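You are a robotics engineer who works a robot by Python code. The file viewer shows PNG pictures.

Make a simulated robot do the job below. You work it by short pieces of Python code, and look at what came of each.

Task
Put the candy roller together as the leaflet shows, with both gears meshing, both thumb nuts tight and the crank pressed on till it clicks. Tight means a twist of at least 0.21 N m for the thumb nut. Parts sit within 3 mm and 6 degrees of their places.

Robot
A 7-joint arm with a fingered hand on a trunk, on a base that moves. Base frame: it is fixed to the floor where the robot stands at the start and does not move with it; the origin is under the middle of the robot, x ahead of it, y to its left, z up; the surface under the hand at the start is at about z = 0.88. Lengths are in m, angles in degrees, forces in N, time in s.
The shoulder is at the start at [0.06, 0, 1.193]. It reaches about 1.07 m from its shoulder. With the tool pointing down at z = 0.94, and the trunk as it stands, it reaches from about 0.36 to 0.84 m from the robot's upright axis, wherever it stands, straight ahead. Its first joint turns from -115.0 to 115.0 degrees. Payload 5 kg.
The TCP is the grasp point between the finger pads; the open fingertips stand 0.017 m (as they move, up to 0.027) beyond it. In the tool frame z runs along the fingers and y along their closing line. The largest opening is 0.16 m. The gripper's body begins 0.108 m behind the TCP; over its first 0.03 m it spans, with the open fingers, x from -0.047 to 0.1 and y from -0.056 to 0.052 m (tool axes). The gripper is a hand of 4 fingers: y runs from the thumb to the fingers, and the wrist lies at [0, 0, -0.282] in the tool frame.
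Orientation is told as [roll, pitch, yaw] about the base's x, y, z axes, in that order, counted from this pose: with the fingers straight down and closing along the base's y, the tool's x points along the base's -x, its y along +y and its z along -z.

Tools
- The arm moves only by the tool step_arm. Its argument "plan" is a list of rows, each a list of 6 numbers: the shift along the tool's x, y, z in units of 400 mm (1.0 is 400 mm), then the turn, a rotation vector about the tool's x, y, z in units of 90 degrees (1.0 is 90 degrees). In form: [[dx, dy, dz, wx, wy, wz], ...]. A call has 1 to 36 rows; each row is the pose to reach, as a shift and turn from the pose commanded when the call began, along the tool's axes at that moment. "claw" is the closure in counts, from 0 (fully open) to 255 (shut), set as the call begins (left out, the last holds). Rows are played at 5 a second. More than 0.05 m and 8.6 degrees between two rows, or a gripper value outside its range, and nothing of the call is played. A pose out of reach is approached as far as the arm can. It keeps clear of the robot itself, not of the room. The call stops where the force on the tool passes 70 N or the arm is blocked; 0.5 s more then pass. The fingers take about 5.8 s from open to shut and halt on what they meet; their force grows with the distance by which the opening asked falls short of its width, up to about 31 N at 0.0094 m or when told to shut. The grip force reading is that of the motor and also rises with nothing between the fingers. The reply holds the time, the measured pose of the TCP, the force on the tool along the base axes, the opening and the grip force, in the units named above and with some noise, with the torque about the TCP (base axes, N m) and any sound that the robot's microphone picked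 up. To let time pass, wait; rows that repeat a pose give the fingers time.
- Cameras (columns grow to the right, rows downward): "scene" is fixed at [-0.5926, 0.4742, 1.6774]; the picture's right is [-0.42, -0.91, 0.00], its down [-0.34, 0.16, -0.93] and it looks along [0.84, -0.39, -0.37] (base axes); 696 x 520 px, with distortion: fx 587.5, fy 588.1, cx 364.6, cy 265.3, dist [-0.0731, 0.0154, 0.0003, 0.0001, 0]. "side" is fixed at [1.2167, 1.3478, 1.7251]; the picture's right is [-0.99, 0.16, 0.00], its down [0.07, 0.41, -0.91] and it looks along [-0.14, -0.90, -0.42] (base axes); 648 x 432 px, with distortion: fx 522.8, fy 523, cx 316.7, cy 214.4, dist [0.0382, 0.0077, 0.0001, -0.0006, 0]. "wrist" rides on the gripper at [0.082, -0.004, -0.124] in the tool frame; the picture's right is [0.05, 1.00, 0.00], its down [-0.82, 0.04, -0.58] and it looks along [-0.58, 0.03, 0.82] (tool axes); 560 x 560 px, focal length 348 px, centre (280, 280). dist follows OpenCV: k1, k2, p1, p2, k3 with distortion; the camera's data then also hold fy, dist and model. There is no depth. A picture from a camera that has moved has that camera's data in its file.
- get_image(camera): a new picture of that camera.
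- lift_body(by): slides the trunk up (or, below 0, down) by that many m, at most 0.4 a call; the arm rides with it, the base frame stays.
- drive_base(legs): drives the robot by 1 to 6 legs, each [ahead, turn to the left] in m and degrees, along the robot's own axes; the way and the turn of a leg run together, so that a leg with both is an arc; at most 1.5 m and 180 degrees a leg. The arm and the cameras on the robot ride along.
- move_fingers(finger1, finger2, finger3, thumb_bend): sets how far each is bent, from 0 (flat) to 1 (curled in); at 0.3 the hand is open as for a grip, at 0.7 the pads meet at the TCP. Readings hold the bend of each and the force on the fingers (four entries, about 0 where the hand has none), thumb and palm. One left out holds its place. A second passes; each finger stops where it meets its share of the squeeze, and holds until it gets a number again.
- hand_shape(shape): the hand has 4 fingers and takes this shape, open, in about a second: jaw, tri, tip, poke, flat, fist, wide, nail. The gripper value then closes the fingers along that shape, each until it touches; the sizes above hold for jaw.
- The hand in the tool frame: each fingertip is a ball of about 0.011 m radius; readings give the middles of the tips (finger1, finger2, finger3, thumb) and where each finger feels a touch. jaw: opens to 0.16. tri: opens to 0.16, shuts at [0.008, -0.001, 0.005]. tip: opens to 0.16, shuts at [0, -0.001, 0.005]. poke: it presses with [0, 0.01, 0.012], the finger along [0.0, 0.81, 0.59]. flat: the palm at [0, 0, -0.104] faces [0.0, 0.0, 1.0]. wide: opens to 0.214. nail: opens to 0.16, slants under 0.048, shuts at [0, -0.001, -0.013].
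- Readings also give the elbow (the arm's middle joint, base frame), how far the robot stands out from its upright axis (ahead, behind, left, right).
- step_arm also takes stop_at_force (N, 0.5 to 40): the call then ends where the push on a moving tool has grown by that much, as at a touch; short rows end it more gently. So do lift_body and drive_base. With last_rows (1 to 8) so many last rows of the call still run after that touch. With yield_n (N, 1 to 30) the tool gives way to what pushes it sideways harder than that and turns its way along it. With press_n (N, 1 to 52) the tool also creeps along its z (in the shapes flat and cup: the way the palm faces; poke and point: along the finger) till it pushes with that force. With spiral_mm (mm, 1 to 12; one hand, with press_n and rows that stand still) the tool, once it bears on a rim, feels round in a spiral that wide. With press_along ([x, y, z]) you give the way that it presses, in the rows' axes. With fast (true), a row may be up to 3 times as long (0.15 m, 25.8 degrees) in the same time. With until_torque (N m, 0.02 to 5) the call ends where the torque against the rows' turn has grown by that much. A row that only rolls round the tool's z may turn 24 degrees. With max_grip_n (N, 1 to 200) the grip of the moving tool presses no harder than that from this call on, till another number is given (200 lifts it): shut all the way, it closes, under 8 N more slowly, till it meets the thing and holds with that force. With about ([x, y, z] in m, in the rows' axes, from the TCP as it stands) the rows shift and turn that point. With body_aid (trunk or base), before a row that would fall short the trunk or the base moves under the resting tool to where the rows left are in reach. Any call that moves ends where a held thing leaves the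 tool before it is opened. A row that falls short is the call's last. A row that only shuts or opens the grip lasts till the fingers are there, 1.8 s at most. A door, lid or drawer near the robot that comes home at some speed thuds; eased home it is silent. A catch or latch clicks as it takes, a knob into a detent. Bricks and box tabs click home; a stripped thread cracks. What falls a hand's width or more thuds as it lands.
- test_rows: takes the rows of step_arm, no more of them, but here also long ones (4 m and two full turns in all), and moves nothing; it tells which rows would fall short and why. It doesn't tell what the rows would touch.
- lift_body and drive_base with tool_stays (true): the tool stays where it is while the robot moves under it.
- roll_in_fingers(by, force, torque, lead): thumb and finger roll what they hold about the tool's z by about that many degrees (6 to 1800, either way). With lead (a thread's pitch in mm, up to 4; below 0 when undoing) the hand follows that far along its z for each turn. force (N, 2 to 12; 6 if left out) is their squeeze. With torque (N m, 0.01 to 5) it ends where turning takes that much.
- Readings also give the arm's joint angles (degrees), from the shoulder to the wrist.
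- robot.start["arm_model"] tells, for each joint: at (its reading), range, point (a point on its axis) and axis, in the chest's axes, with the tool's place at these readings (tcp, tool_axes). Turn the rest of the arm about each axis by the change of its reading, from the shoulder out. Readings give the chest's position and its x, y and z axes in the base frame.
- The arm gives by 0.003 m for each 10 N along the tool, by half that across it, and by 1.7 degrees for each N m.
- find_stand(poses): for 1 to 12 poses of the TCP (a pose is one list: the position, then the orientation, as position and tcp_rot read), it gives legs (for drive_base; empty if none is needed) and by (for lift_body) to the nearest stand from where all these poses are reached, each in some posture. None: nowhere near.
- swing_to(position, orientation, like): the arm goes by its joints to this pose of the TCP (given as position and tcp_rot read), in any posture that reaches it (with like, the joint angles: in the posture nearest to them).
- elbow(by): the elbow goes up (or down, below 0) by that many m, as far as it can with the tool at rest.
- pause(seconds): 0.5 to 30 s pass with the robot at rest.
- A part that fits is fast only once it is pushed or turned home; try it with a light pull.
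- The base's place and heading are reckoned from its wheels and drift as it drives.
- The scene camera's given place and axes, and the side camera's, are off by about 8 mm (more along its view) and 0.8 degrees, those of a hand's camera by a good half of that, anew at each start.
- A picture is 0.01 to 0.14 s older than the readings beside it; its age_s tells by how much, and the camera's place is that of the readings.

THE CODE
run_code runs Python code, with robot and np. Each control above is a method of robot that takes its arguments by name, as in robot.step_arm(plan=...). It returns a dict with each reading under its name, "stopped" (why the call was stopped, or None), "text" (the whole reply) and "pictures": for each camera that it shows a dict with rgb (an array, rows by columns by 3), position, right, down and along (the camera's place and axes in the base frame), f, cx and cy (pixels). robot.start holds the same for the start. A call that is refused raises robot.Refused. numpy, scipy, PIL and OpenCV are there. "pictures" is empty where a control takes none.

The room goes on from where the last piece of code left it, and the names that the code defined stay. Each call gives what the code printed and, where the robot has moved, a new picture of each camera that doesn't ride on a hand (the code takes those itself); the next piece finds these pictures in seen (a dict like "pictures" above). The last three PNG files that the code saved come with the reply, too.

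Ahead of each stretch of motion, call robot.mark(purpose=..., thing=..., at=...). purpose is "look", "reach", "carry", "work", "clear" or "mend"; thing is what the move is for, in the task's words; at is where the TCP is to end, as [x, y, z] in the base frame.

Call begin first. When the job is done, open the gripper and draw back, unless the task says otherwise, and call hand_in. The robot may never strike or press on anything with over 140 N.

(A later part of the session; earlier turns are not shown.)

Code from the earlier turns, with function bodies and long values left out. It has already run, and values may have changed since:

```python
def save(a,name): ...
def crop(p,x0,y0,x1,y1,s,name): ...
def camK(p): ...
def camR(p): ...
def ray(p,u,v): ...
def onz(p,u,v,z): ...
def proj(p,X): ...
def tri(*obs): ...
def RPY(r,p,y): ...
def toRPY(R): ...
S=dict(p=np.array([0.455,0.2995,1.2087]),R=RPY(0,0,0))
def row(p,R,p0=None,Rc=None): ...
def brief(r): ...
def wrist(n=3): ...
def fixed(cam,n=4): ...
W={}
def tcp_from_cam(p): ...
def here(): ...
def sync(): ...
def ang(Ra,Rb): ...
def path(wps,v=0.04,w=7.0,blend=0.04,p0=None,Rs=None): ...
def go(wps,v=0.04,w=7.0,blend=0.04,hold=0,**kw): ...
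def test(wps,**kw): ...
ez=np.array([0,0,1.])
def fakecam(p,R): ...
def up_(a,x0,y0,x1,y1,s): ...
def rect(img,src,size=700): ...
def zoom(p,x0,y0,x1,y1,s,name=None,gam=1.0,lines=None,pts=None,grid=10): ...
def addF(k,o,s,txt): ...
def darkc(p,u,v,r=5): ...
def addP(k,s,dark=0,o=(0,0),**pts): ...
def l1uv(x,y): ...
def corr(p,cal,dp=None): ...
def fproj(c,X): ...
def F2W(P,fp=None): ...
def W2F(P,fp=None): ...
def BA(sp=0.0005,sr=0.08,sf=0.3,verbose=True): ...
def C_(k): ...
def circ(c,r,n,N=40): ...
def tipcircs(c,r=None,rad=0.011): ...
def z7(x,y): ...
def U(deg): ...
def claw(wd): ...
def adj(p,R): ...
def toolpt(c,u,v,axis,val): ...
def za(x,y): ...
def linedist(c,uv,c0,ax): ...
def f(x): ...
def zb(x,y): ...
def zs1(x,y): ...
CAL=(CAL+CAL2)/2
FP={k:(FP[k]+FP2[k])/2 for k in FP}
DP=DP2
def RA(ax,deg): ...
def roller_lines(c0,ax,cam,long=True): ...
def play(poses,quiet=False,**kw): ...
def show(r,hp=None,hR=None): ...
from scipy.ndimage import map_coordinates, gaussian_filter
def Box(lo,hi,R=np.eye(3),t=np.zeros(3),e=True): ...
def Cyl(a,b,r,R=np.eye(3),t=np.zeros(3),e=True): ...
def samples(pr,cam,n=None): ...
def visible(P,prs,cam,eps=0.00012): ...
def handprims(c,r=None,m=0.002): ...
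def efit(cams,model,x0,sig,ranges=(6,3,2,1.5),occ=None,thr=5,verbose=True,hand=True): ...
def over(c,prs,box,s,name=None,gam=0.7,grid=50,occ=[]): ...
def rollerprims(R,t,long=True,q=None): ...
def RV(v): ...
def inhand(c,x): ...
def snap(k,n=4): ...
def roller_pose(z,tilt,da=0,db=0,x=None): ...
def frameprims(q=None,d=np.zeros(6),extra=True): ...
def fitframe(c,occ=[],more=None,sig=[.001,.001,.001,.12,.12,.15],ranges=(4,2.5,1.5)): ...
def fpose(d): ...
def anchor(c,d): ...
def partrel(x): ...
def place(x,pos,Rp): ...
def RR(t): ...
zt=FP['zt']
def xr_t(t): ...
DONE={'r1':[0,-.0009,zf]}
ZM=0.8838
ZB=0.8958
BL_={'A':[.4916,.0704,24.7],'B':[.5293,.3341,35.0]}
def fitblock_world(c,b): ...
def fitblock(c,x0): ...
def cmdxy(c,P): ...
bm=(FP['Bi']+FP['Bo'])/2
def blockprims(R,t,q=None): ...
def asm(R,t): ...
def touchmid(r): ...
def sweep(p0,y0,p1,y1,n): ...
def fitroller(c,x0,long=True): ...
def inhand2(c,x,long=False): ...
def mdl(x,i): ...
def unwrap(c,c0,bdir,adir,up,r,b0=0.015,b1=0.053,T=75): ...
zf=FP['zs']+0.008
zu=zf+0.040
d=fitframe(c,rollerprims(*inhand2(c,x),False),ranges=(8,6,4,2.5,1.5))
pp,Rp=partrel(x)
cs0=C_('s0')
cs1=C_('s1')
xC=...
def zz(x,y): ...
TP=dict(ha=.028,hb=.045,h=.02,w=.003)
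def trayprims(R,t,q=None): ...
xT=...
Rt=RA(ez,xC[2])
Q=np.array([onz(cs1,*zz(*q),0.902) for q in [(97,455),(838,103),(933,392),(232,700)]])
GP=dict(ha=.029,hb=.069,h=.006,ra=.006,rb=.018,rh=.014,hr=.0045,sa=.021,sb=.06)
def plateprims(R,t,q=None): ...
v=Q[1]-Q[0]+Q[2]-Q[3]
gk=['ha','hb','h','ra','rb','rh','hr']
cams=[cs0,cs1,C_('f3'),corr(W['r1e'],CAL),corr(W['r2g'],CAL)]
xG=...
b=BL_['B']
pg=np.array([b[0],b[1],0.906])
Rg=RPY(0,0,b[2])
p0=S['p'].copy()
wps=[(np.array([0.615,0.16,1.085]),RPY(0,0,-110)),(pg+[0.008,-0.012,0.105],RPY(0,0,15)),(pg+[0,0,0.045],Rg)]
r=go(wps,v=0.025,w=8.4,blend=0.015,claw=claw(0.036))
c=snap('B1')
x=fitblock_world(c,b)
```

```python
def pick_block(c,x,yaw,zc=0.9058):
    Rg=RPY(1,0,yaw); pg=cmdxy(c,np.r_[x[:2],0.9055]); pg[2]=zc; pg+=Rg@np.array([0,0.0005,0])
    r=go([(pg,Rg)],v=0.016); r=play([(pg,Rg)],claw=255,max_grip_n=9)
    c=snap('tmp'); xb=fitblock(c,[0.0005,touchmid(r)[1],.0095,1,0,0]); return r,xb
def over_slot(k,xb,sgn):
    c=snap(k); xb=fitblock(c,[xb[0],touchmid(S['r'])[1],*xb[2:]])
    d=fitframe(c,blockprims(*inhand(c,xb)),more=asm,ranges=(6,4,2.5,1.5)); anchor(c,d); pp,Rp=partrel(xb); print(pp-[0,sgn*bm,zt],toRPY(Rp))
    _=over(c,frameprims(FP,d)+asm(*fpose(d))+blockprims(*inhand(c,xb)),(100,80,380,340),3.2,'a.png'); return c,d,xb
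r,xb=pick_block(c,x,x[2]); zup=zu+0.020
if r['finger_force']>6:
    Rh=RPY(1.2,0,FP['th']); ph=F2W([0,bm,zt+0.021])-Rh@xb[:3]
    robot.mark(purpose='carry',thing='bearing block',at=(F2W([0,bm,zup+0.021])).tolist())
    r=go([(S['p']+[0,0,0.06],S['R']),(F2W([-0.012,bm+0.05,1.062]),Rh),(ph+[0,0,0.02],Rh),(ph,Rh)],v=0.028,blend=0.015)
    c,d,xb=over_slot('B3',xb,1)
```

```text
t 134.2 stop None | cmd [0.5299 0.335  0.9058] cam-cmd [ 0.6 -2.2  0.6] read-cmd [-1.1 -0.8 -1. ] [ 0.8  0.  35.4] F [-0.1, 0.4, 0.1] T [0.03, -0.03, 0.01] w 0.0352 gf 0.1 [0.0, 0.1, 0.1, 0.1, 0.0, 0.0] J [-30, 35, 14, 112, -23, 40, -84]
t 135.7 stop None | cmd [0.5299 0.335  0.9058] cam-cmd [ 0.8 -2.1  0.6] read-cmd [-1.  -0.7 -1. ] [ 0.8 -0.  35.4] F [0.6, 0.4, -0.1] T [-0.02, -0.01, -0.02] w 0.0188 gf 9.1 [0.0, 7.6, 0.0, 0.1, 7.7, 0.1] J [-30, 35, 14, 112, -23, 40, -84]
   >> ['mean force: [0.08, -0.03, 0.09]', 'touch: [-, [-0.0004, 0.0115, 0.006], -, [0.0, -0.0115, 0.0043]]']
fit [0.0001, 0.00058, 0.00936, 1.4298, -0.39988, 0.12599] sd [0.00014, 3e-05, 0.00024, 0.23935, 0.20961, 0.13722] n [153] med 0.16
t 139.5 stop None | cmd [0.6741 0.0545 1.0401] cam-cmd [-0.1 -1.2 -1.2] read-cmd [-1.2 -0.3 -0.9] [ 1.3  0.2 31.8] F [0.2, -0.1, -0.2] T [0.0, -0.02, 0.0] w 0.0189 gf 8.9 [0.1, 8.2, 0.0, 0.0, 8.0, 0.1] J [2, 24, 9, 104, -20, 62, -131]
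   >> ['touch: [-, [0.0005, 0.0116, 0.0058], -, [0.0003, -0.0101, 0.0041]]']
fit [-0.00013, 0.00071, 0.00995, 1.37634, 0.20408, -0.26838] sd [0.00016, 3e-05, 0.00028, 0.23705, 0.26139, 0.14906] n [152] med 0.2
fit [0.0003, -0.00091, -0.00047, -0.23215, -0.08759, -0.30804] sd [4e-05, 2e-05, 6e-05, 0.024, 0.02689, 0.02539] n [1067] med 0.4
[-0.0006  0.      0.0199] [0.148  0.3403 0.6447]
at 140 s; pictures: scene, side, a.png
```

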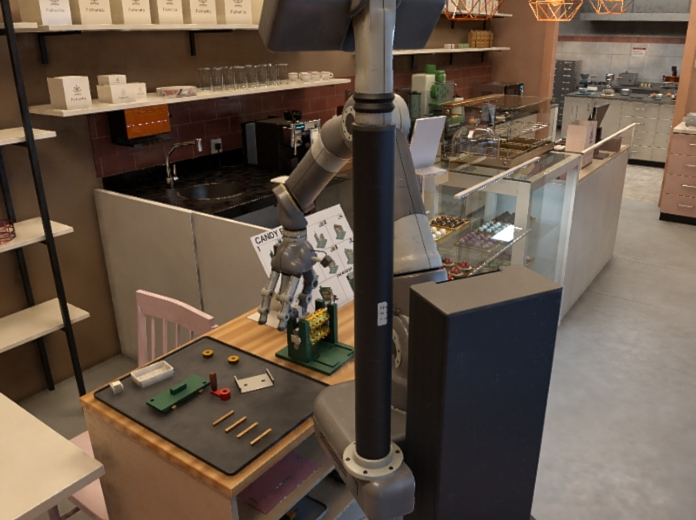

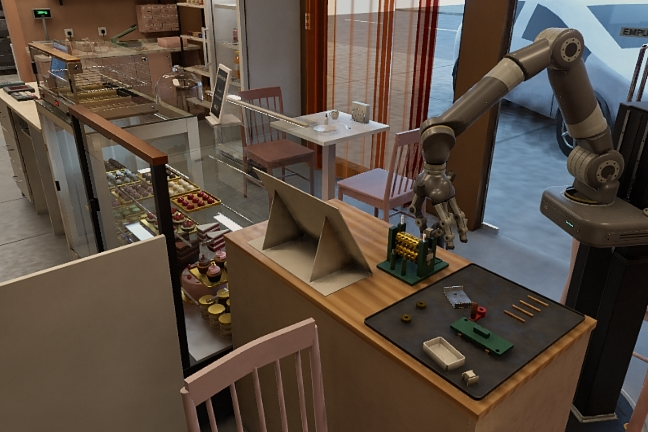

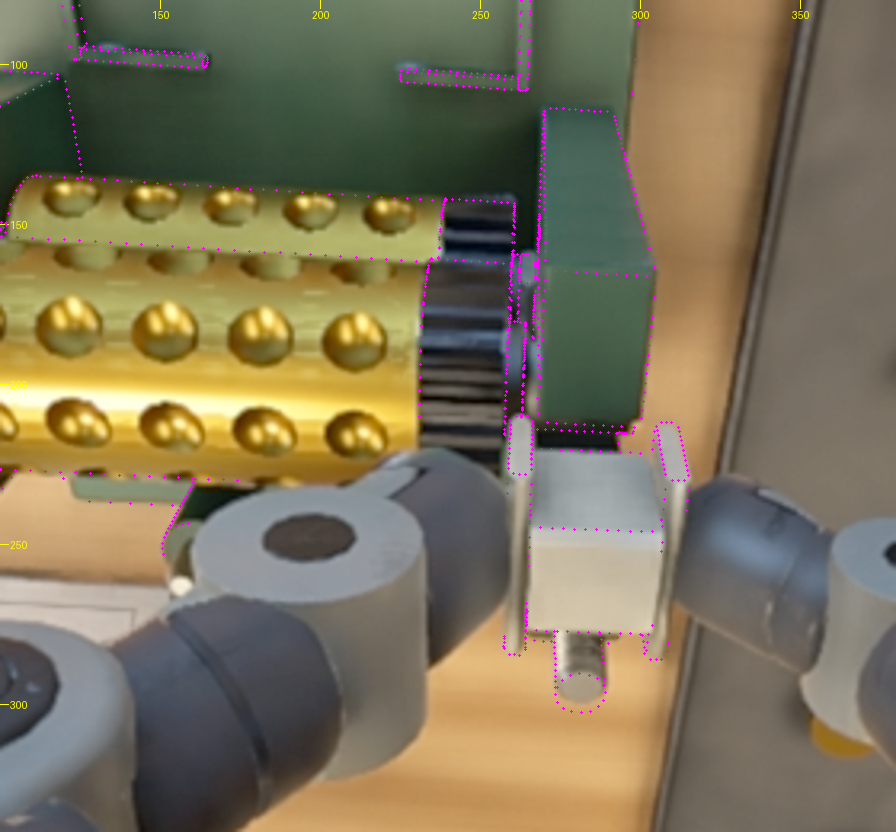

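```python
def insert_upper(xb,sgn,k):
    xb=xb.copy(); xb[4]=0
    zs_=list(zt+np.array([.017,.014,.011,.008,.004,.0,-.003,-.005]))
    r=play([place(xb,[0,sgn*bm,z],RPY(0,0,0 if sgn>0 else 180)) for z in zs_],stop_at_force=4)
    c=snap(k+'4'); x=fitblock(c,xb); d=fitframe(c,blockprims(*inhand(c,xb)),more=asm); anchor(c,d); pp,Rp=partrel(xb); print(pp-[0,sgn*bm,0],toRPY(Rp))
    ok=pp[2]<1.0085 and r['finger_force']>4
    if ok:
        robot.mark(purpose='clear',thing='bearing block',at=(S['p']*[1,1,0]+[0,0,1.075]).tolist())
        r=play([(S['p'],S['R'])],claw=claw(0.036))
        c=snap(k+'5'); d=fitframe(c,more=asm); Rf,tf=fpose(d)
        y=efit([c],lambda x,i:blockprims(Rf,tf+Rf@x),[0,sgn*bm,zup],[.0005,.0005,.003],occ=lambda i:frameprims(FP,d)); ok=abs(y[2]-zup)<0.002
    Rf,tf=fpose(d); _=over(c,frameprims(FP,d)+asm(Rf,tf)+blockprims(Rf,tf+Rf@[0,sgn*bm,zup]),(200,150,360,330),4,'a.png')
    return ok
if insert_upper(xb,1,'B'):
    DONE['bl2']=[0,bm,zup]
    b=BL_['C']; pg=np.array([b[0],b[1],0.906]); Rg=RPY(0,0,b[2]); p0=S['p'].copy()
    robot.mark(purpose='reach',thing='bearing block',at=pg.tolist())
    r=go([([p0[0],p0[1],1.075],S['R']),(pg+[-0.005,-0.04,0.10],Rg),(pg+[0,0,0.045],Rg)],v=0.036,blend=0.015,claw=claw(0.034))
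    c=snap('C1'); x=fitblock_world(c,b); _=over(c,blockprims(RA(ez,x[2]),np.r_[x[:2],x[3]]),(0,60,400,360),2.4,'b.png')
```

```text
t 141.4 stop None | cmd [0.6746 0.0548 1.0152] cam-cmd [ 1.5 -1.3 -0.1] read-cmd [-0.6  0.2 -0.9] [ 1.  -0.1 31.1] F [-0.4, -0.4, -0.5] T [-0.03, 0.0, 0.02] w 0.0189 gf 9.3 [0.0, 8.0, 0.1, 0.0, 8.2, 0.0] J [2, 26, 9, 106, -19, 58, -128]
   >> ['touch: [-, [-0.0003, 0.0121, 0.0064], -, [-0.0002, -0.0114, 0.0041]]']
fit [-0.00017, 0.00062, 0.00992, 2.24662, -0.20613, -0.40646] sd [0.00018, 4e-05, 0.00027, 0.27282, 0.35956, 0.16402] n [137] med 0.26
fit [-0.00024, -0.00087, 0.00195, 0.43229, -0.48418, -0.18437] sd [5e-05, 4e-05, 8e-05, 0.0364, 0.03685, 0.03817] n [567] med 0.37
[ 0.002  -0.0012  1.003 ] [-0.5362  0.5321 -0.2356]
t 142.9 stop None | cmd [0.6746 0.0548 1.0152] cam-cmd [ 1.6 -1.3 -0.2] read-cmd [-0.6  0.3 -1. ] [ 1.  -0.1 31.1] F [0.3, -0.1, 0.9] T [-0.04, -0.02, 0.04] w 0.0348 gf 0.0 [0.0, 0.0, 0.0, 0.0, 0.2, 0.0] J [2, 26, 9, 106, -19, 58, -128]
   >> ['mean force: [0.07, -0.17, 0.07]']
fit [-0.00024, -0.00065, 0.00154, 0.20745, -0.51981, -0.24642] sd [5e-05, 4e-05, 0.00011, 0.0402, 0.04034, 0.03955] n [580] med 0.34
fit [0.00263, 0.05806, 0.99162] sd [0.00027, 5e-05, 0.00047] n [143] med 0.53
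at 143 s; pictures: scene, side, a.png
```

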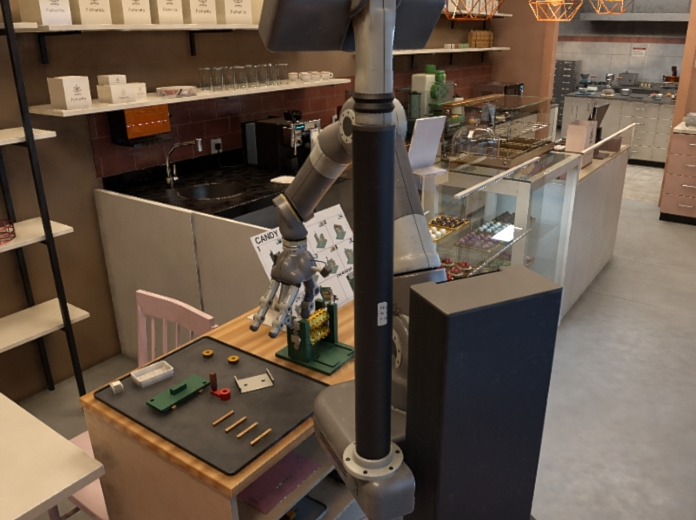

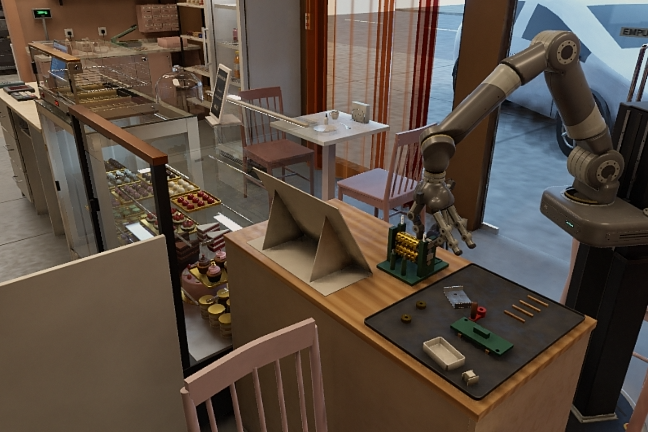

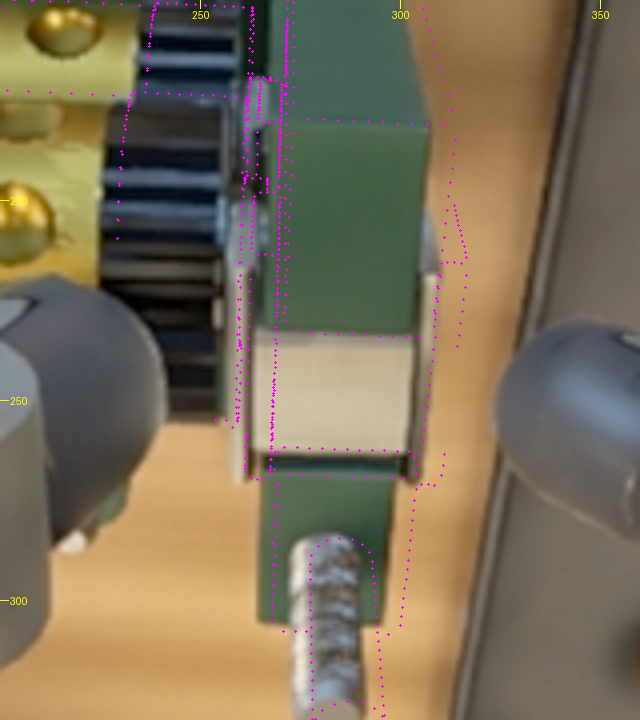

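```python
def snap(k,n=4):
    W[k]=wrist(n); W[k]['r']=S['r']; t=tcp_from_cam(W[k])[0]; rp=np.array(S['r']['position'])
    m=(t+rp+S['p'])/3 if np.linalg.norm((t+rp)/2-S['p'])<0.003 else (t+rp)/2
    DP[k]=np.r_[m-t,0,0,0]; return corr(W[k],CAL,DP[k])
def coarse(c,prs,occ=[],rng=0.003,st=0.0005):
    ss=[samples(p,c) for p in prs if p['e']]; P=np.vstack([s[0] for s in ss]);T=np.vstack([s[1] for s in ss]); q=fproj(c,P)
    v=visible(P,prs+handprims(c)+occ,c)&(q>5).all(1)&(q[:,0]<555)&(q[:,1]<490); P=P[v];T=T[v];q=q[v]
    if len(P)>700: i=np.random.RandomState(0).choice(len(P),700,replace=False); P=P[i];T=T[i];q=q[i]
    t=fproj(c,P+1e-4*T)-q; t/=np.linalg.norm(t,axis=1)[:,None]+1e-12; n=np.c_[-t[:,1],t[:,0]]
    im=gaussian_filter(255*(c['rgb']/255.)**.7,(1,1,0)); gy,gx=np.gradient(im,axis=(0,1)); best=(-1,None); g=np.arange(-rng,rng+1e-9,st)
    for dx in g:
        for dy in g:
            for dz_ in np.arange(-rng,rng+1e-9,2*st):
                dd=dx*c['right']+dy*c['down']+dz_*c['along']; u=np.clip(fproj(c,P+dd).astype(int),0,559)
                s=np.sqrt(np.minimum(30,np.linalg.norm(gx[u[:,1],u[:,0]]*n[:,:1]+gy[u[:,1],u[:,0]]*n[:,1:],axis=1))).mean()
                if s>best[0]: best=(s,dd)
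    return best[1]
def fitframe(c,occ=[],more=None,sig=[.001,.001,.001,.03,.03,.04],ranges=(3,2,1.5)):
    m=lambda x,i:frameprims(FP,x)+(more(*fpose(x)) if more else [])
    return efit([c],m,np.r_[coarse(c,m(np.zeros(6),0),occ),0,0,0],sig,ranges=ranges[-3:],occ=lambda i:occ)
FP['zst']=1.0368
c=snap('B5'); d=fitframe(c,more=asm); Rf,tf=fpose(d)
y=efit([c],lambda x,i:blockprims(Rf,tf+Rf@x),[0,bm,zup],[.0005,.0005,.003],occ=lambda i:frameprims(FP,d))
_=over(c,frameprims(FP,d)+asm(Rf,tf)+blockprims(Rf,tf+Rf@[0,bm,zup]),(200,150,360,330),4,'a.png')
```

```text
fit [0.00041, -0.00088, -0.00052, -0.01515, -0.36268, -0.07282] sd [4e-05, 2e-05, 7e-05, 0.02275, 0.03362, 0.02702] n [986] med 0.44
fit [0.00062, 0.0598, 0.9951] sd [0.00019, 2e-05, 0.0003] n [165] med 0.25
at 143 s; pictures: a.png
```

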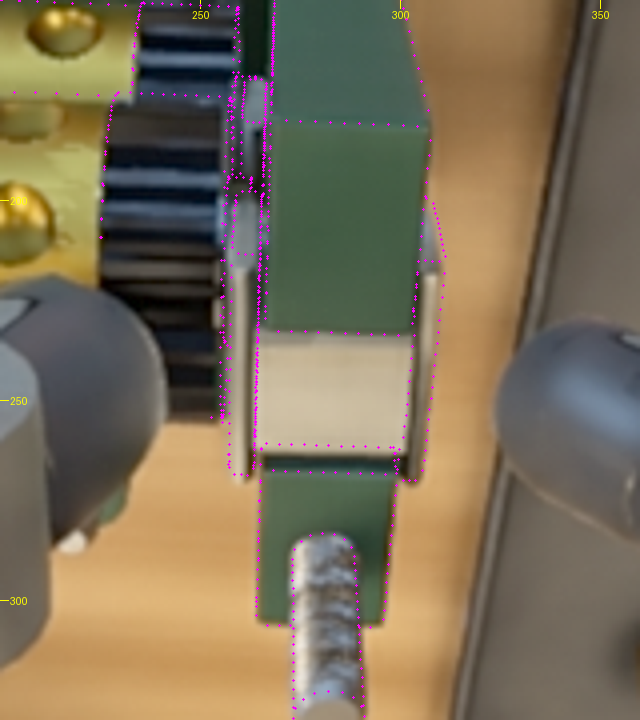

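```python
DONE['bl2']=[0,bm,zup+0.0005]
c3=corr(W['B3'],CAL); Rf,tf=fpose(fitframe(c3,more=None)); ims=[]
for k in ['r2','r1']:
    M=Rf@RA([0,1,0],-45); ims.append(unwrap(c3,tf+Rf@np.array(DONE[k]),M[:,1],M[:,0],M[:,2],.0204))
save(np.vstack(ims),'a.png')
b=BL_['C']; pg=np.array([b[0],b[1],0.906]); Rg=RPY(0,0,b[2]); p0=S['p'].copy()
robot.mark(purpose='reach',thing='bearing block',at=pg.tolist())
r=go([([p0[0],p0[1],1.075],S['R']),(pg+[-0.005,-0.04,0.10],Rg),(pg+[0,0,0.045],Rg)],v=0.036,blend=0.015,claw=claw(0.034))
c=snap('C1'); x=fitblock_world(c,b); _=over(c,blockprims(RA(ez,x[2]),np.r_[x[:2],x[3]]),(0,60,400,360),2.4,'b.png')
```

```text
fit [0.00031, -0.00094, -0.00066, -0.29733, -0.10177, -0.3355] sd [4e-05, 3e-05, 6e-05, 0.02216, 0.02676, 0.02487] n [857] med 0.35
t 146.8 stop None | cmd [0.7304 0.5015 0.951 ] cam-cmd [-1.9  0.4 -0.5] read-cmd [-1.  -0.1 -1.4] [ 0.1  0.3 14.9] F [0.1, -0.6, 0.0] T [0.02, 0.0, -0.01] w 0.0333 gf 0.1 [0.0, 0.0, 0.0, 0.0, 0.0, 0.0] J [-39, 68, 6, 37, -32, 89, -88]
fit [0.73078, 0.50153, 13.4676, 0.89555] sd [0.00012, 4e-05, 0.12964, 0.00028] n [239] med 0.2
at 147 s; pictures: scene, side, a.png, b.png
```

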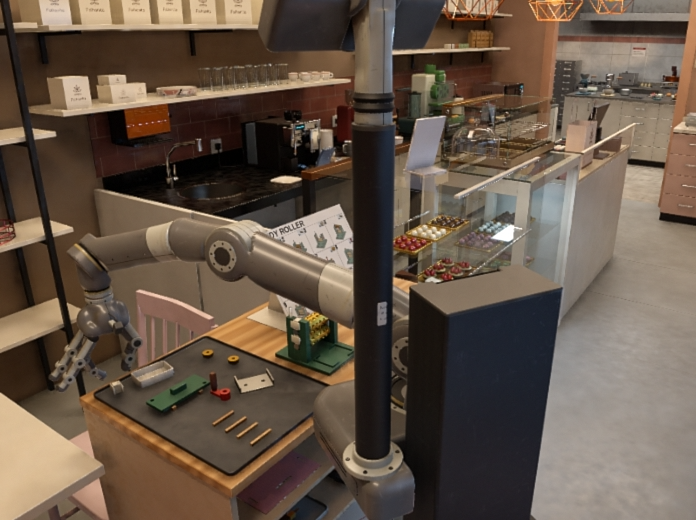

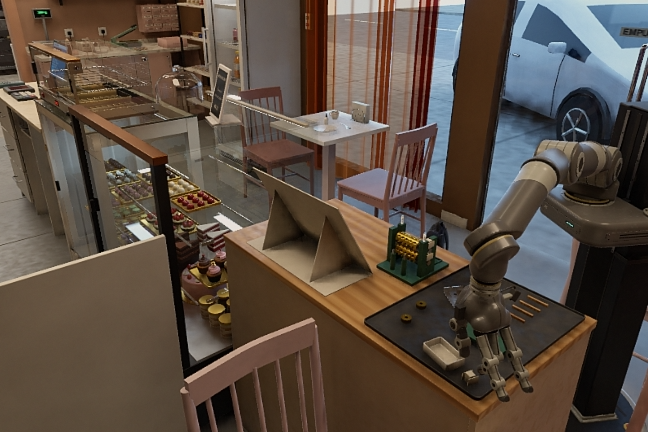

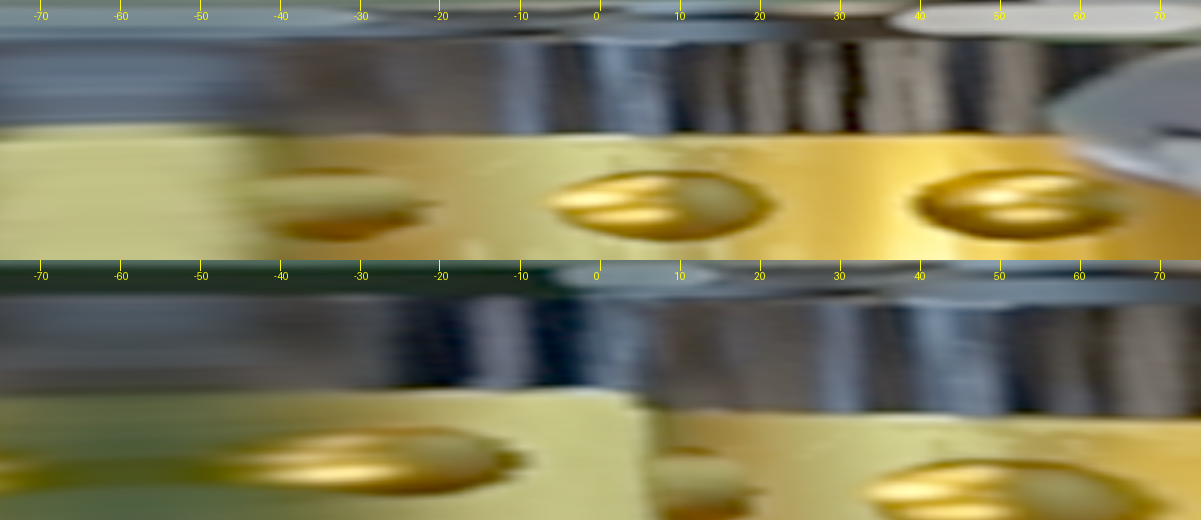

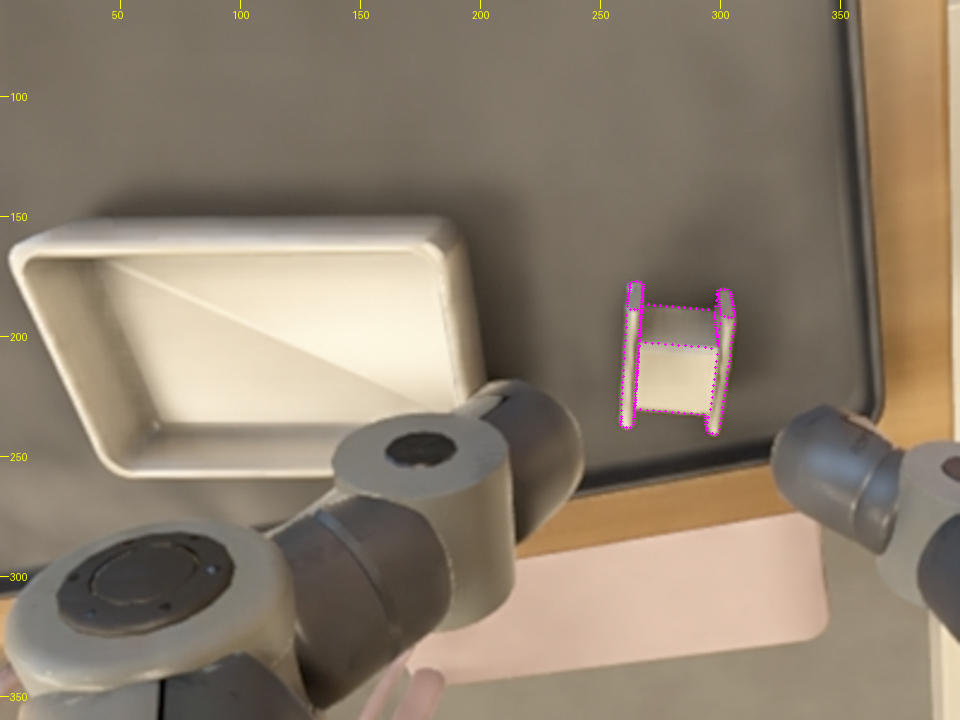

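```python
r,xb=pick_block(c,x,x[2]+0.3,zc=0.906)
if r['finger_force']>6:
    Rh=RPY(1.4,0,FP['th']-180); ph=F2W([0,-bm,zt+0.021])-Rh@xb[:3]
    robot.mark(purpose='carry',thing='bearing block',at=(F2W([0,-bm,zup+0.021])).tolist())
    wps=[(S['p']+[-0.003,-0.003,0.05],S['R']),(F2W([0.10,0.20,1.07]),RPY(0,0,-75)),(F2W([0.012,-bm+0.015,1.085]),Rh),(ph+[0,0,0.025],Rh),(ph,Rh)]
    r=go(wps,v=0.032,w=8.2,blend=0.015)
    c,d,xb=over_slot('C3',xb,-1)
```

```text
t 148.1 stop None | cmd [0.7316 0.5019 0.906 ] cam-cmd [-1.5 -0.   0.4] read-cmd [-0.6  0.9 -0.4] [ 0.9  0.4 14. ] F [0.1, 0.0, 0.4] T [-0.01, 0.01, -0.02] w 0.0333 gf 0.0 [0.1, 0.0, 0.0, 0.1, 0.1, 0.1] J [-38, 71, 7, 38, -30, 84, -85]
t 149.6 stop None | cmd [0.7316 0.5019 0.906 ] cam-cmd [-1.4 -0.   0.6] read-cmd [-0.5  1.  -0.1] [ 1.   0.3 14. ] F [0.8, 0.2, -0.7] T [-0.01, 0.02, 0.01] w 0.0202 gf 9.0 [0.0, 8.5, 0.1, 0.0, 8.5, 0.0] J [-38, 71, 7, 38, -30, 83, -85]
   >> ['mean force: [-0.13, -0.02, 0.15]', 'touch: [-, [0.0004, 0.0108, 0.0054], -, [-0.0002, -0.0119, 0.0038]]']
fit [0.00086, -0.00091, 0.00932, 1.50407, -0.7782, -0.33611] sd [0.00014, 4e-05, 0.00026, 0.2647, 0.21019, 0.18158] n [131] med 0.2
t 155.0 stop None | cmd [ 0.7365 -0.0481  1.0401] cam-cmd [-0.3  1.6 -1.7] read-cmd [ 0.7  0.1 -1. ] [   1.3   -0.2 -148.1] F [0.3, -0.2, -0.1] T [0.0, 0.02, 0.02] w 0.0202 gf 8.9 [0.0, 8.6, 0.0, 0.0, 8.6, 0.1] J [-19, 34, -31, 93, 0, 68, 21]
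   >> ['touch: [-, [0.0, 0.0108, 0.0059], -, [0.0002, -0.0114, 0.004]]']
fit [0.00055, -0.00068, 0.01021, 0.80305, -0.09808, 0.13424] sd [0.00016, 5e-05, 0.00029, 0.31304, 0.23806, 0.18918] n [136] med 0.23
fit [0.00034, 0.00103, -6e-05, 0.09527, -0.19212, 0.00842] sd [3e-05, 2e-05, 5e-05, 0.02469, 0.02636, 0.0184] n [1253] med 0.37
[-0.0007 -0.0005  0.0193] [  0.5002  -0.5461 179.9962]
at 155 s; pictures: scene, side, a.png
```

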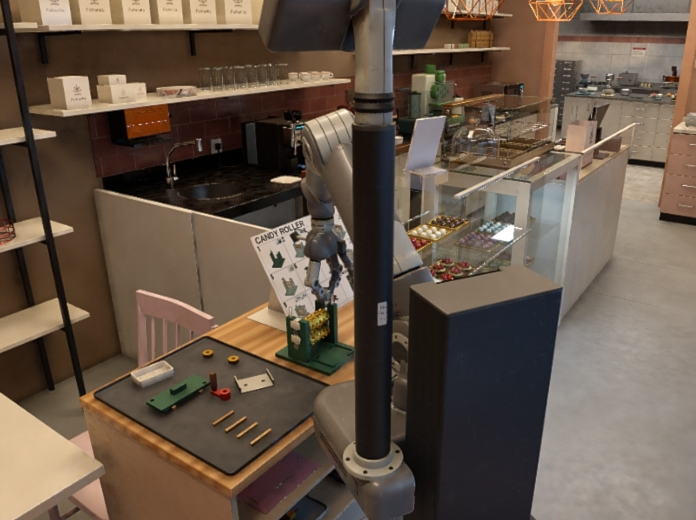

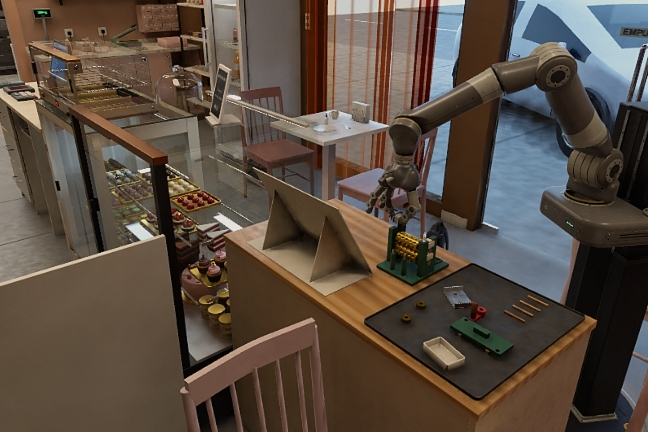

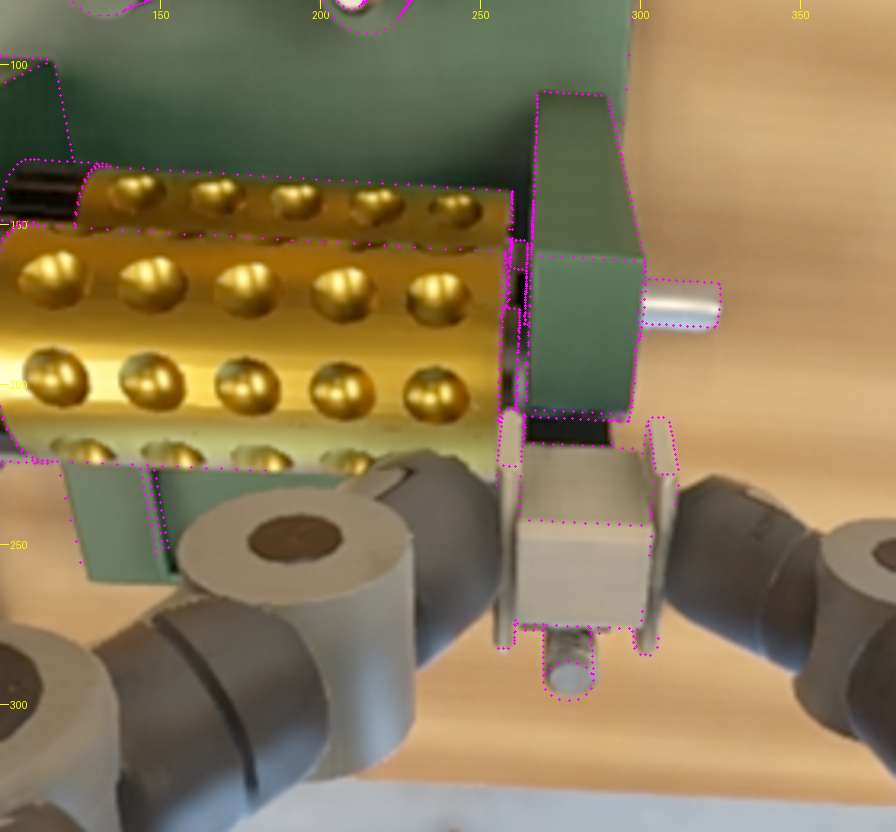

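```python
ok=insert_upper(xb,-1,'C'); print(ok)
if ok: DONE['br2']=[0,-bm,zup+0.0005]
cB=corr(W['B1'],CAL); GP.update(ha=.0292,hb=.0722,h=.007,ra=.0062,rb=.0189,rh=.0141)
cams=[cs1,C_('f3'),corr(W['r1e'],CAL),cB]
xG=efit(cams,lambda x,i:plateprims(RA(ez,x[3]),x[:3]+x[11+3*i:14+3*i],{**GP,**dict(zip(gk,x[4:11]))}),list(xG[:4])+[GP[k] for k in gk]+[0]*12,[.003,.003,.003,3]+[.001]*7+[.0006]*12,ranges=(3,2,1.5,1),verbose=False); print(xG[:11])
_=over(cB,plateprims(RA(ez,xG[3]),xG[:3]+xG[20:23],{**GP,**dict(zip(gk,xG[4:11]))}),(180,295,340,395),6,'b.png',grid=10)
for uv in [(343.5,160),(352.5,156),(286.5,187),(294.5,183.5)]: print((RA(ez,xG[3]).T@(onz(cs1,*uv,0.895)-xG[:3])).round(4))
```

```text
t 157.0 stop None | cmd [ 0.7368 -0.0474  1.0158] cam-cmd [ 2.1 -0.2 -1. ] read-cmd [-0.4 -0.1 -1. ] [   1.     0.3 -148.2] F [0.3, 0.0, 0.5] T [0.0, 0.0, 0.02] w 0.0202 gf 9.5 [0.1, 8.6, 0.0, 0.0, 8.6, 0.1] J [-18, 36, -30, 94, 3, 64, 21]
   >> ['touch: [-, [-0.0002, 0.0114, 0.006], -, [-0.0001, -0.0115, 0.0038]]']
fit [0.00019, -0.0008, 0.0101, 2.72109, -1.70527, -0.74297] sd [0.00019, 5e-05, 0.00031, 0.36443, 0.41152, 0.18812] n [114] med 0.29
fit [0.00091, 0.00064, 0.00022, 0.28589, -0.0389, -0.01262] sd [3e-05, 2e-05, 5e-05, 0.02654, 0.02445, 0.01955] n [1096] med 0.4
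[-0.0003 -0.0002  1.0049] [  0.3908   0.0839 179.9079]
t 158.5 stop None | cmd [ 0.7368 -0.0474  1.0158] cam-cmd [ 2.1 -0.1 -0.5] read-cmd [-0.4  0.  -0.6] [   1.     0.3 -148.2] F [-0.2, 0.4, 0.6] T [0.01, 0.01, -0.03] w 0.0347 gf 0.1 [0.0, 0.0, 0.1, 0.1, 0.0, 0.0] J [-18, 36, -30, 94, 3, 64, 21]
   >> ['mean force: [-0.19, 0.3, -0.02]']
fit [0.00086, 0.00064, 7e-05, 0.33945, 0.03679, -0.03111] sd [3e-05, 2e-05, 4e-05, 0.02158, 0.02213, 0.01739] n [1221] med 0.4
fit [-0.00028, -0.06069, 0.99511] sd [0.00018, 3e-05, 0.0003] n [206] med 0.36
True
[ 0.6412  0.3668  0.9018 30.2113  0.0291  0.0722  0.0077  0.0058  0.0192  0.0144  0.0042]
[-0.0317  0.0345 -0.0068]
[-0.0312  0.0462 -0.0068]
[-0.0324 -0.0445 -0.0068]
[-0.0319 -0.0331 -0.0068]
at 159 s; pictures: scene, side, a.png, b.png
```

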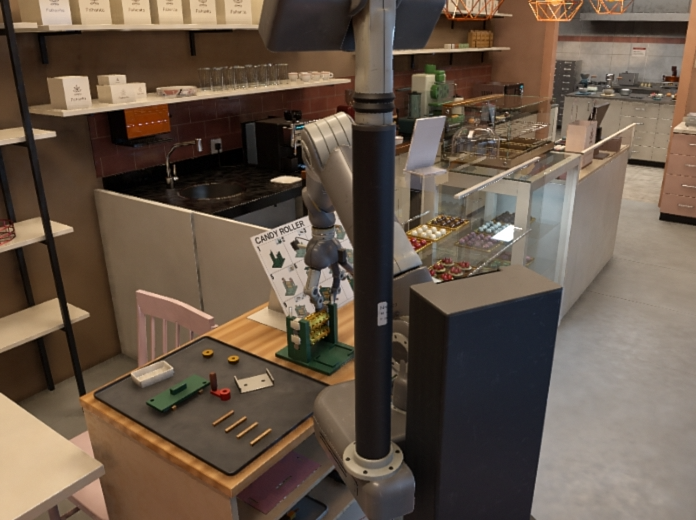

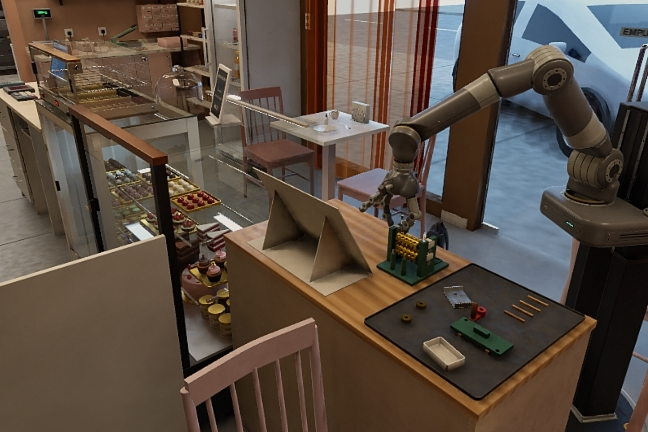

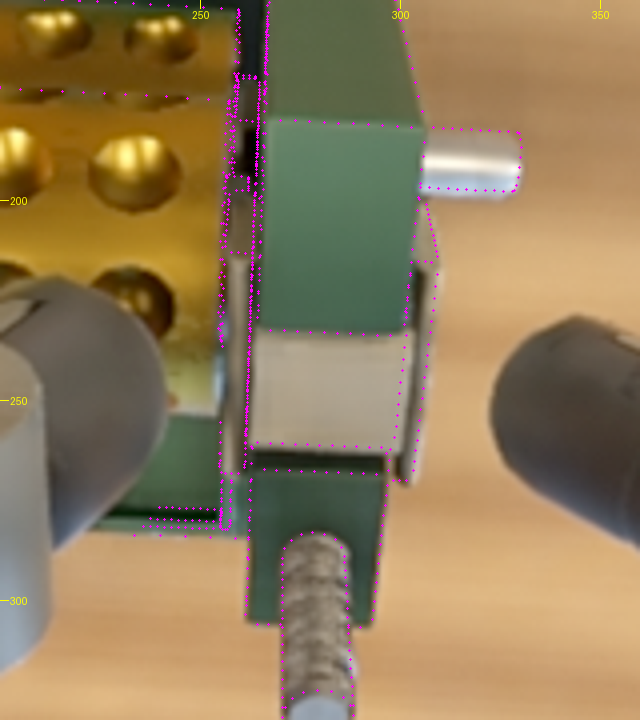

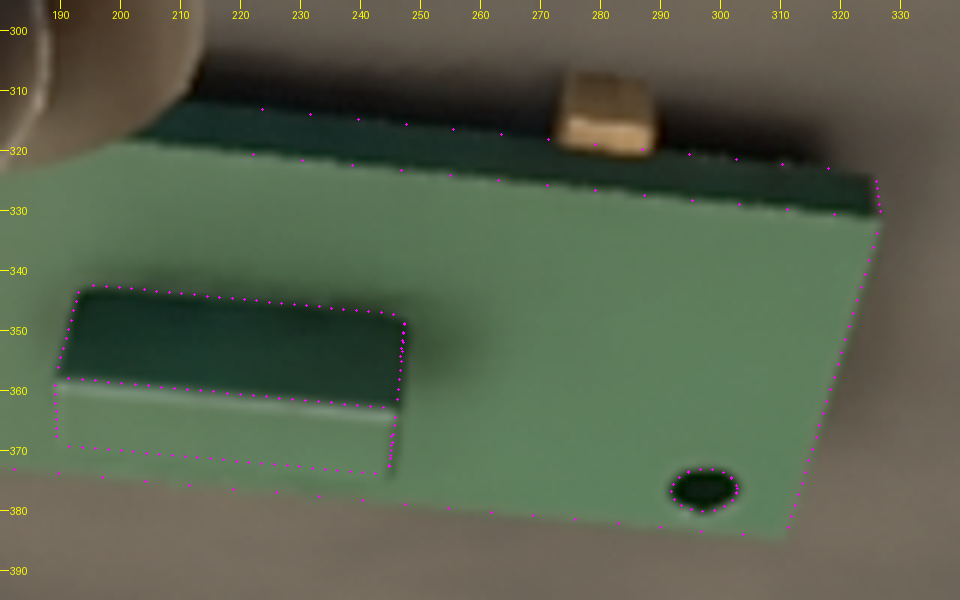

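```python
GP.update(dict(zip(gk,xG[4:11]))); GP['h']=.008
gc=xG[:3].copy(); Rg=RPY(0,0,xG[3]-270); pg=gc+Rg@np.array([0.0,0,0])-Rg@np.array([0.009,0,0]); pg[2]=0.9035
p0=S['p'].copy()
r=go([([p0[0],p0[1],1.072],S['R']),([0.715,0.04,1.085],RPY(0,0,-168))],v=0.03,w=8,blend=0.012)
robot.mark(purpose='reach',thing='top plate',at=pg.tolist())
r=robot.hand_shape(shape='tri'); S['r']=r; print(r['fingertips'])
c=snap('g2'); d=fitframe(c,more=asm); _=over(c,frameprims(FP,d)+asm(*fpose(d)),(150,40,480,300),3,'b.png')
r=go([(pg+[0.012,-0.05,0.12],RPY(0,0,-232)),(pg+[0,0,0.05],Rg)],v=0.025,w=8,blend=0.02,claw=claw(0.072)); print(r['fingertips'])
c=snap('G1'); x=efit([c],lambda x,i:plateprims(RA(ez,x[3]),x[:3]),xG[:4],[.002,.002,.0007,2]); _=over(c,plateprims(RA(ez,x[3]),x[:3]),(100,0,480,400),2.4,'a.png')
```

```text
t 160.4 stop None | cmd [0.715 0.04  1.085] cam-cmd [0.4 1.  0.9] read-cmd [-0.3  0.2 -0.6] [   0.1   -0.3 -168. ] F [-0.3, -0.3, -0.6] T [0.01, -0.01, 0.03] w 0.0348 gf 0.1 [0.0, 0.0, 0.0, 0.1, 0.0, 0.0] J [-31, 30, -36, 94, -2, 74, 47]
[[0.0295, 0.0906, 0.0062], [-0.0008, 0.0893, 0.0068], [-0.0292, 0.1247, -0.015], [-0.0002, -0.0902, 0.0046]]
fit [0.00037, 0.00094, 7e-05, 0.25396, -0.01251, 0.06026] sd [3e-05, 2e-05, 6e-05, 0.02284, 0.0189, 0.02044] n [1530] med 0.33
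t 165.4 stop None | cmd [0.6367 0.3746 0.9535] cam-cmd [ 1.7  0.2 -2.2] read-cmd [-2.  -0.2 -1.3] [  0.   -0.2 120.2] F [-0.5, 0.5, 0.4] T [0.0, 0.0, 0.05] w 0.0723 gf 0.1 [0.0, 0.0, 0.1, 0.0, 0.0, 0.0] J [-68, 51, -46, 89, 23, 69, 141]
[[0.029, 0.0455, 0.0061], [0.0003, 0.0474, 0.0061], [-0.0292, 0.1247, -0.015], [-0.0003, -0.0489, 0.0046]]
fit [0.64276, 0.36663, 0.90058, 30.15474] sd [2e-05, 2e-05, 0.0001, 0.03552] n [303] med 0.26
at 165 s; pictures: scene, side, b.png, a.png
```

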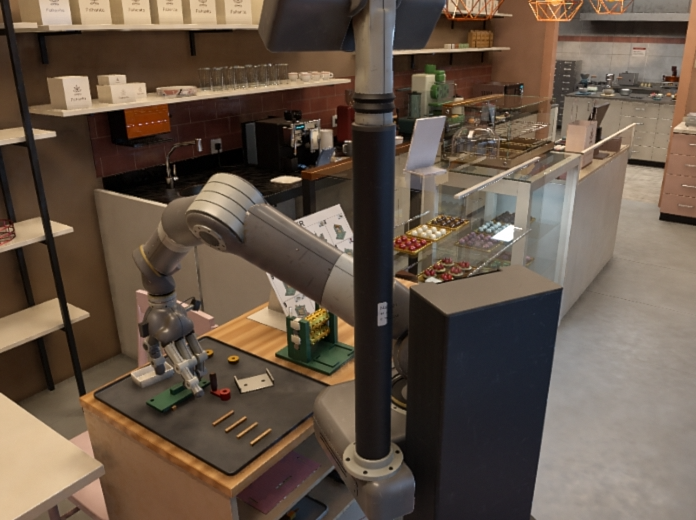

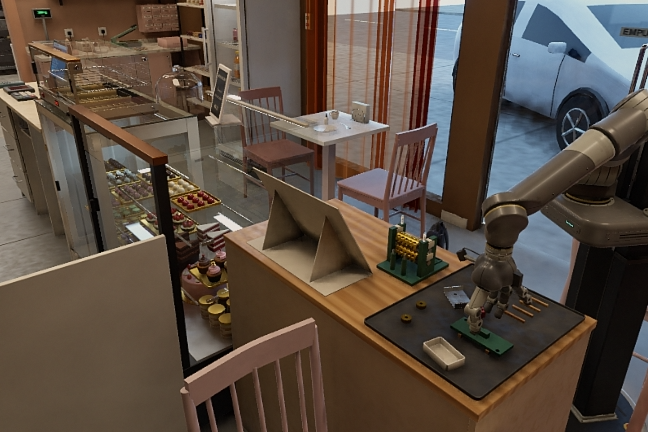

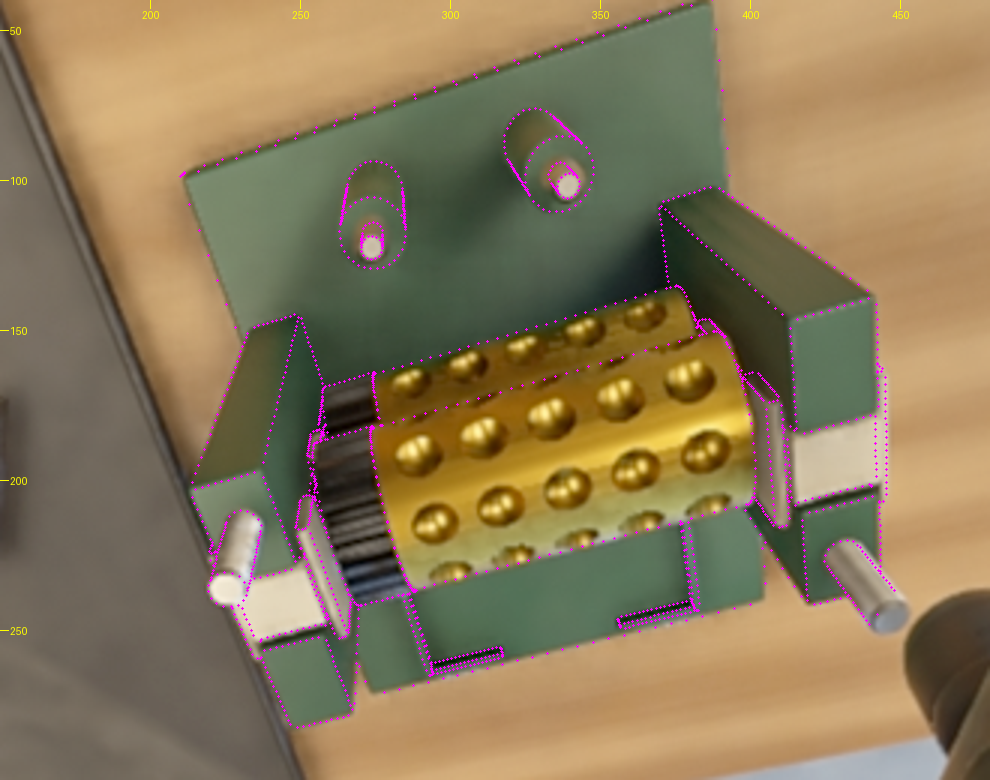

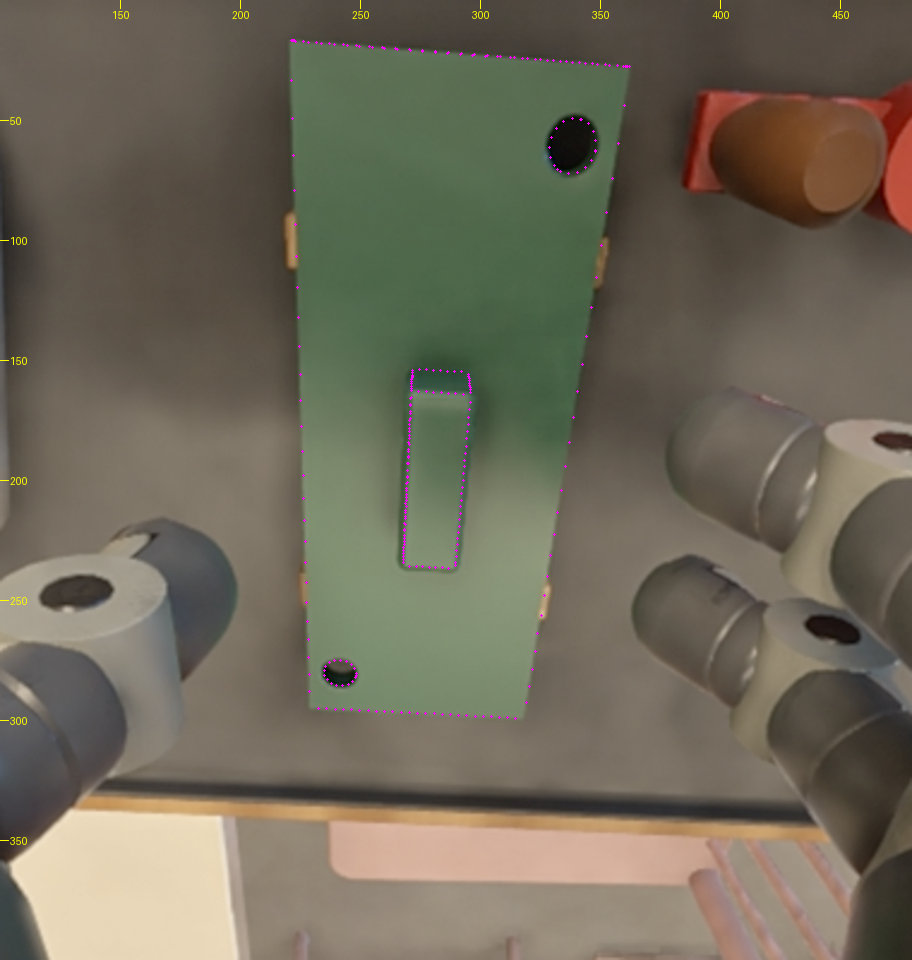

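```python
GP['hr']=.0045; GP['ra']=.0062
Rg=RPY(1.2,0,x[3]-270); pg=cmdxy(c,x[:3])-Rg@np.array([0.008,-0.0008,0.0017]); print(pg)
r=go([(pg,Rg)],v=0.015)
r=play([(pg,Rg)]*2,claw=255,max_grip_n=16); print(r['fingertips'])
RTOOL=np.diag([1.,-1,-1])   # plate frame: x=a,y=b,z=up ; in tool at yaw 90 (frame coords)
RPL=RPY(0,0,90).T
def inplate(c,x):
    R,t=inhand(c,x); return R@RPL,t
def fitplate(c,x0): return efit([c],lambda x,i:plateprims(*inplate(c,x)),x0,[.003,.003,.003,3,3,3],ranges=(12,8,5,3,2,1.5))
c=snap('G2'); xp=fitplate(c,[.008,-.001,.0017,1.2,0,0]); _=over(c,plateprims(*inplate(c,xp)),(100,0,480,400),2,'a.png')
```

```text
[0.6382 0.3731 0.9035]
t 166.7 stop None | cmd [0.6382 0.3731 0.9035] cam-cmd [0.  0.3 1.3] read-cmd [-0.3  0.1  0.9] [  1.2  -0.2 120.3] F [-0.7, -0.5, 2.5] T [0.06, -0.11, -0.03] w 0.0722 gf 0.1 [0.0, 0.0, 0.0, 0.0, 2.3, 0.0] J [-66, 56, -44, 88, 26, 66, 141]
   >> ['touch: [-, -, -, [0.0035, -0.0558, 0.0176]]']
t 168.6 stop None | cmd [0.6382 0.3731 0.9035] cam-cmd [-0.9  1.1 -0.1] read-cmd [-0.2  0.3  0.5] [  1.2  -0.2 120.2] F [0.0, 0.9, 1.4] T [0.09, -0.07, -0.05] w 0.053 gf 16.0 [6.7, 7.6, 0.0, 0.1, 16.8, 0.0] J [-66, 56, -44, 88, 26, 66, 141]
   >> ['mean force: [0.28, 0.19, 1.76]', 'touch: [[0.0305, 0.0287, 0.0067], [0.0, 0.0283, 0.0059], -, [0.0004, -0.0317, 0.0057]]']
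[[0.03, 0.0357, 0.0063], [0.0004, 0.0356, 0.0056], [-0.0305, 0.1072, -0.0019], [-0.0002, -0.0403, 0.0042]]
fit [0.00802, -0.00066, 0.0022, 3.18324, 0.38264, -0.86738] sd [1e-05, 2e-05, 9e-05, 0.13793, 0.09382, 0.02812] n [272] med 0.23
at 169 s; pictures: scene, side, a.png
```

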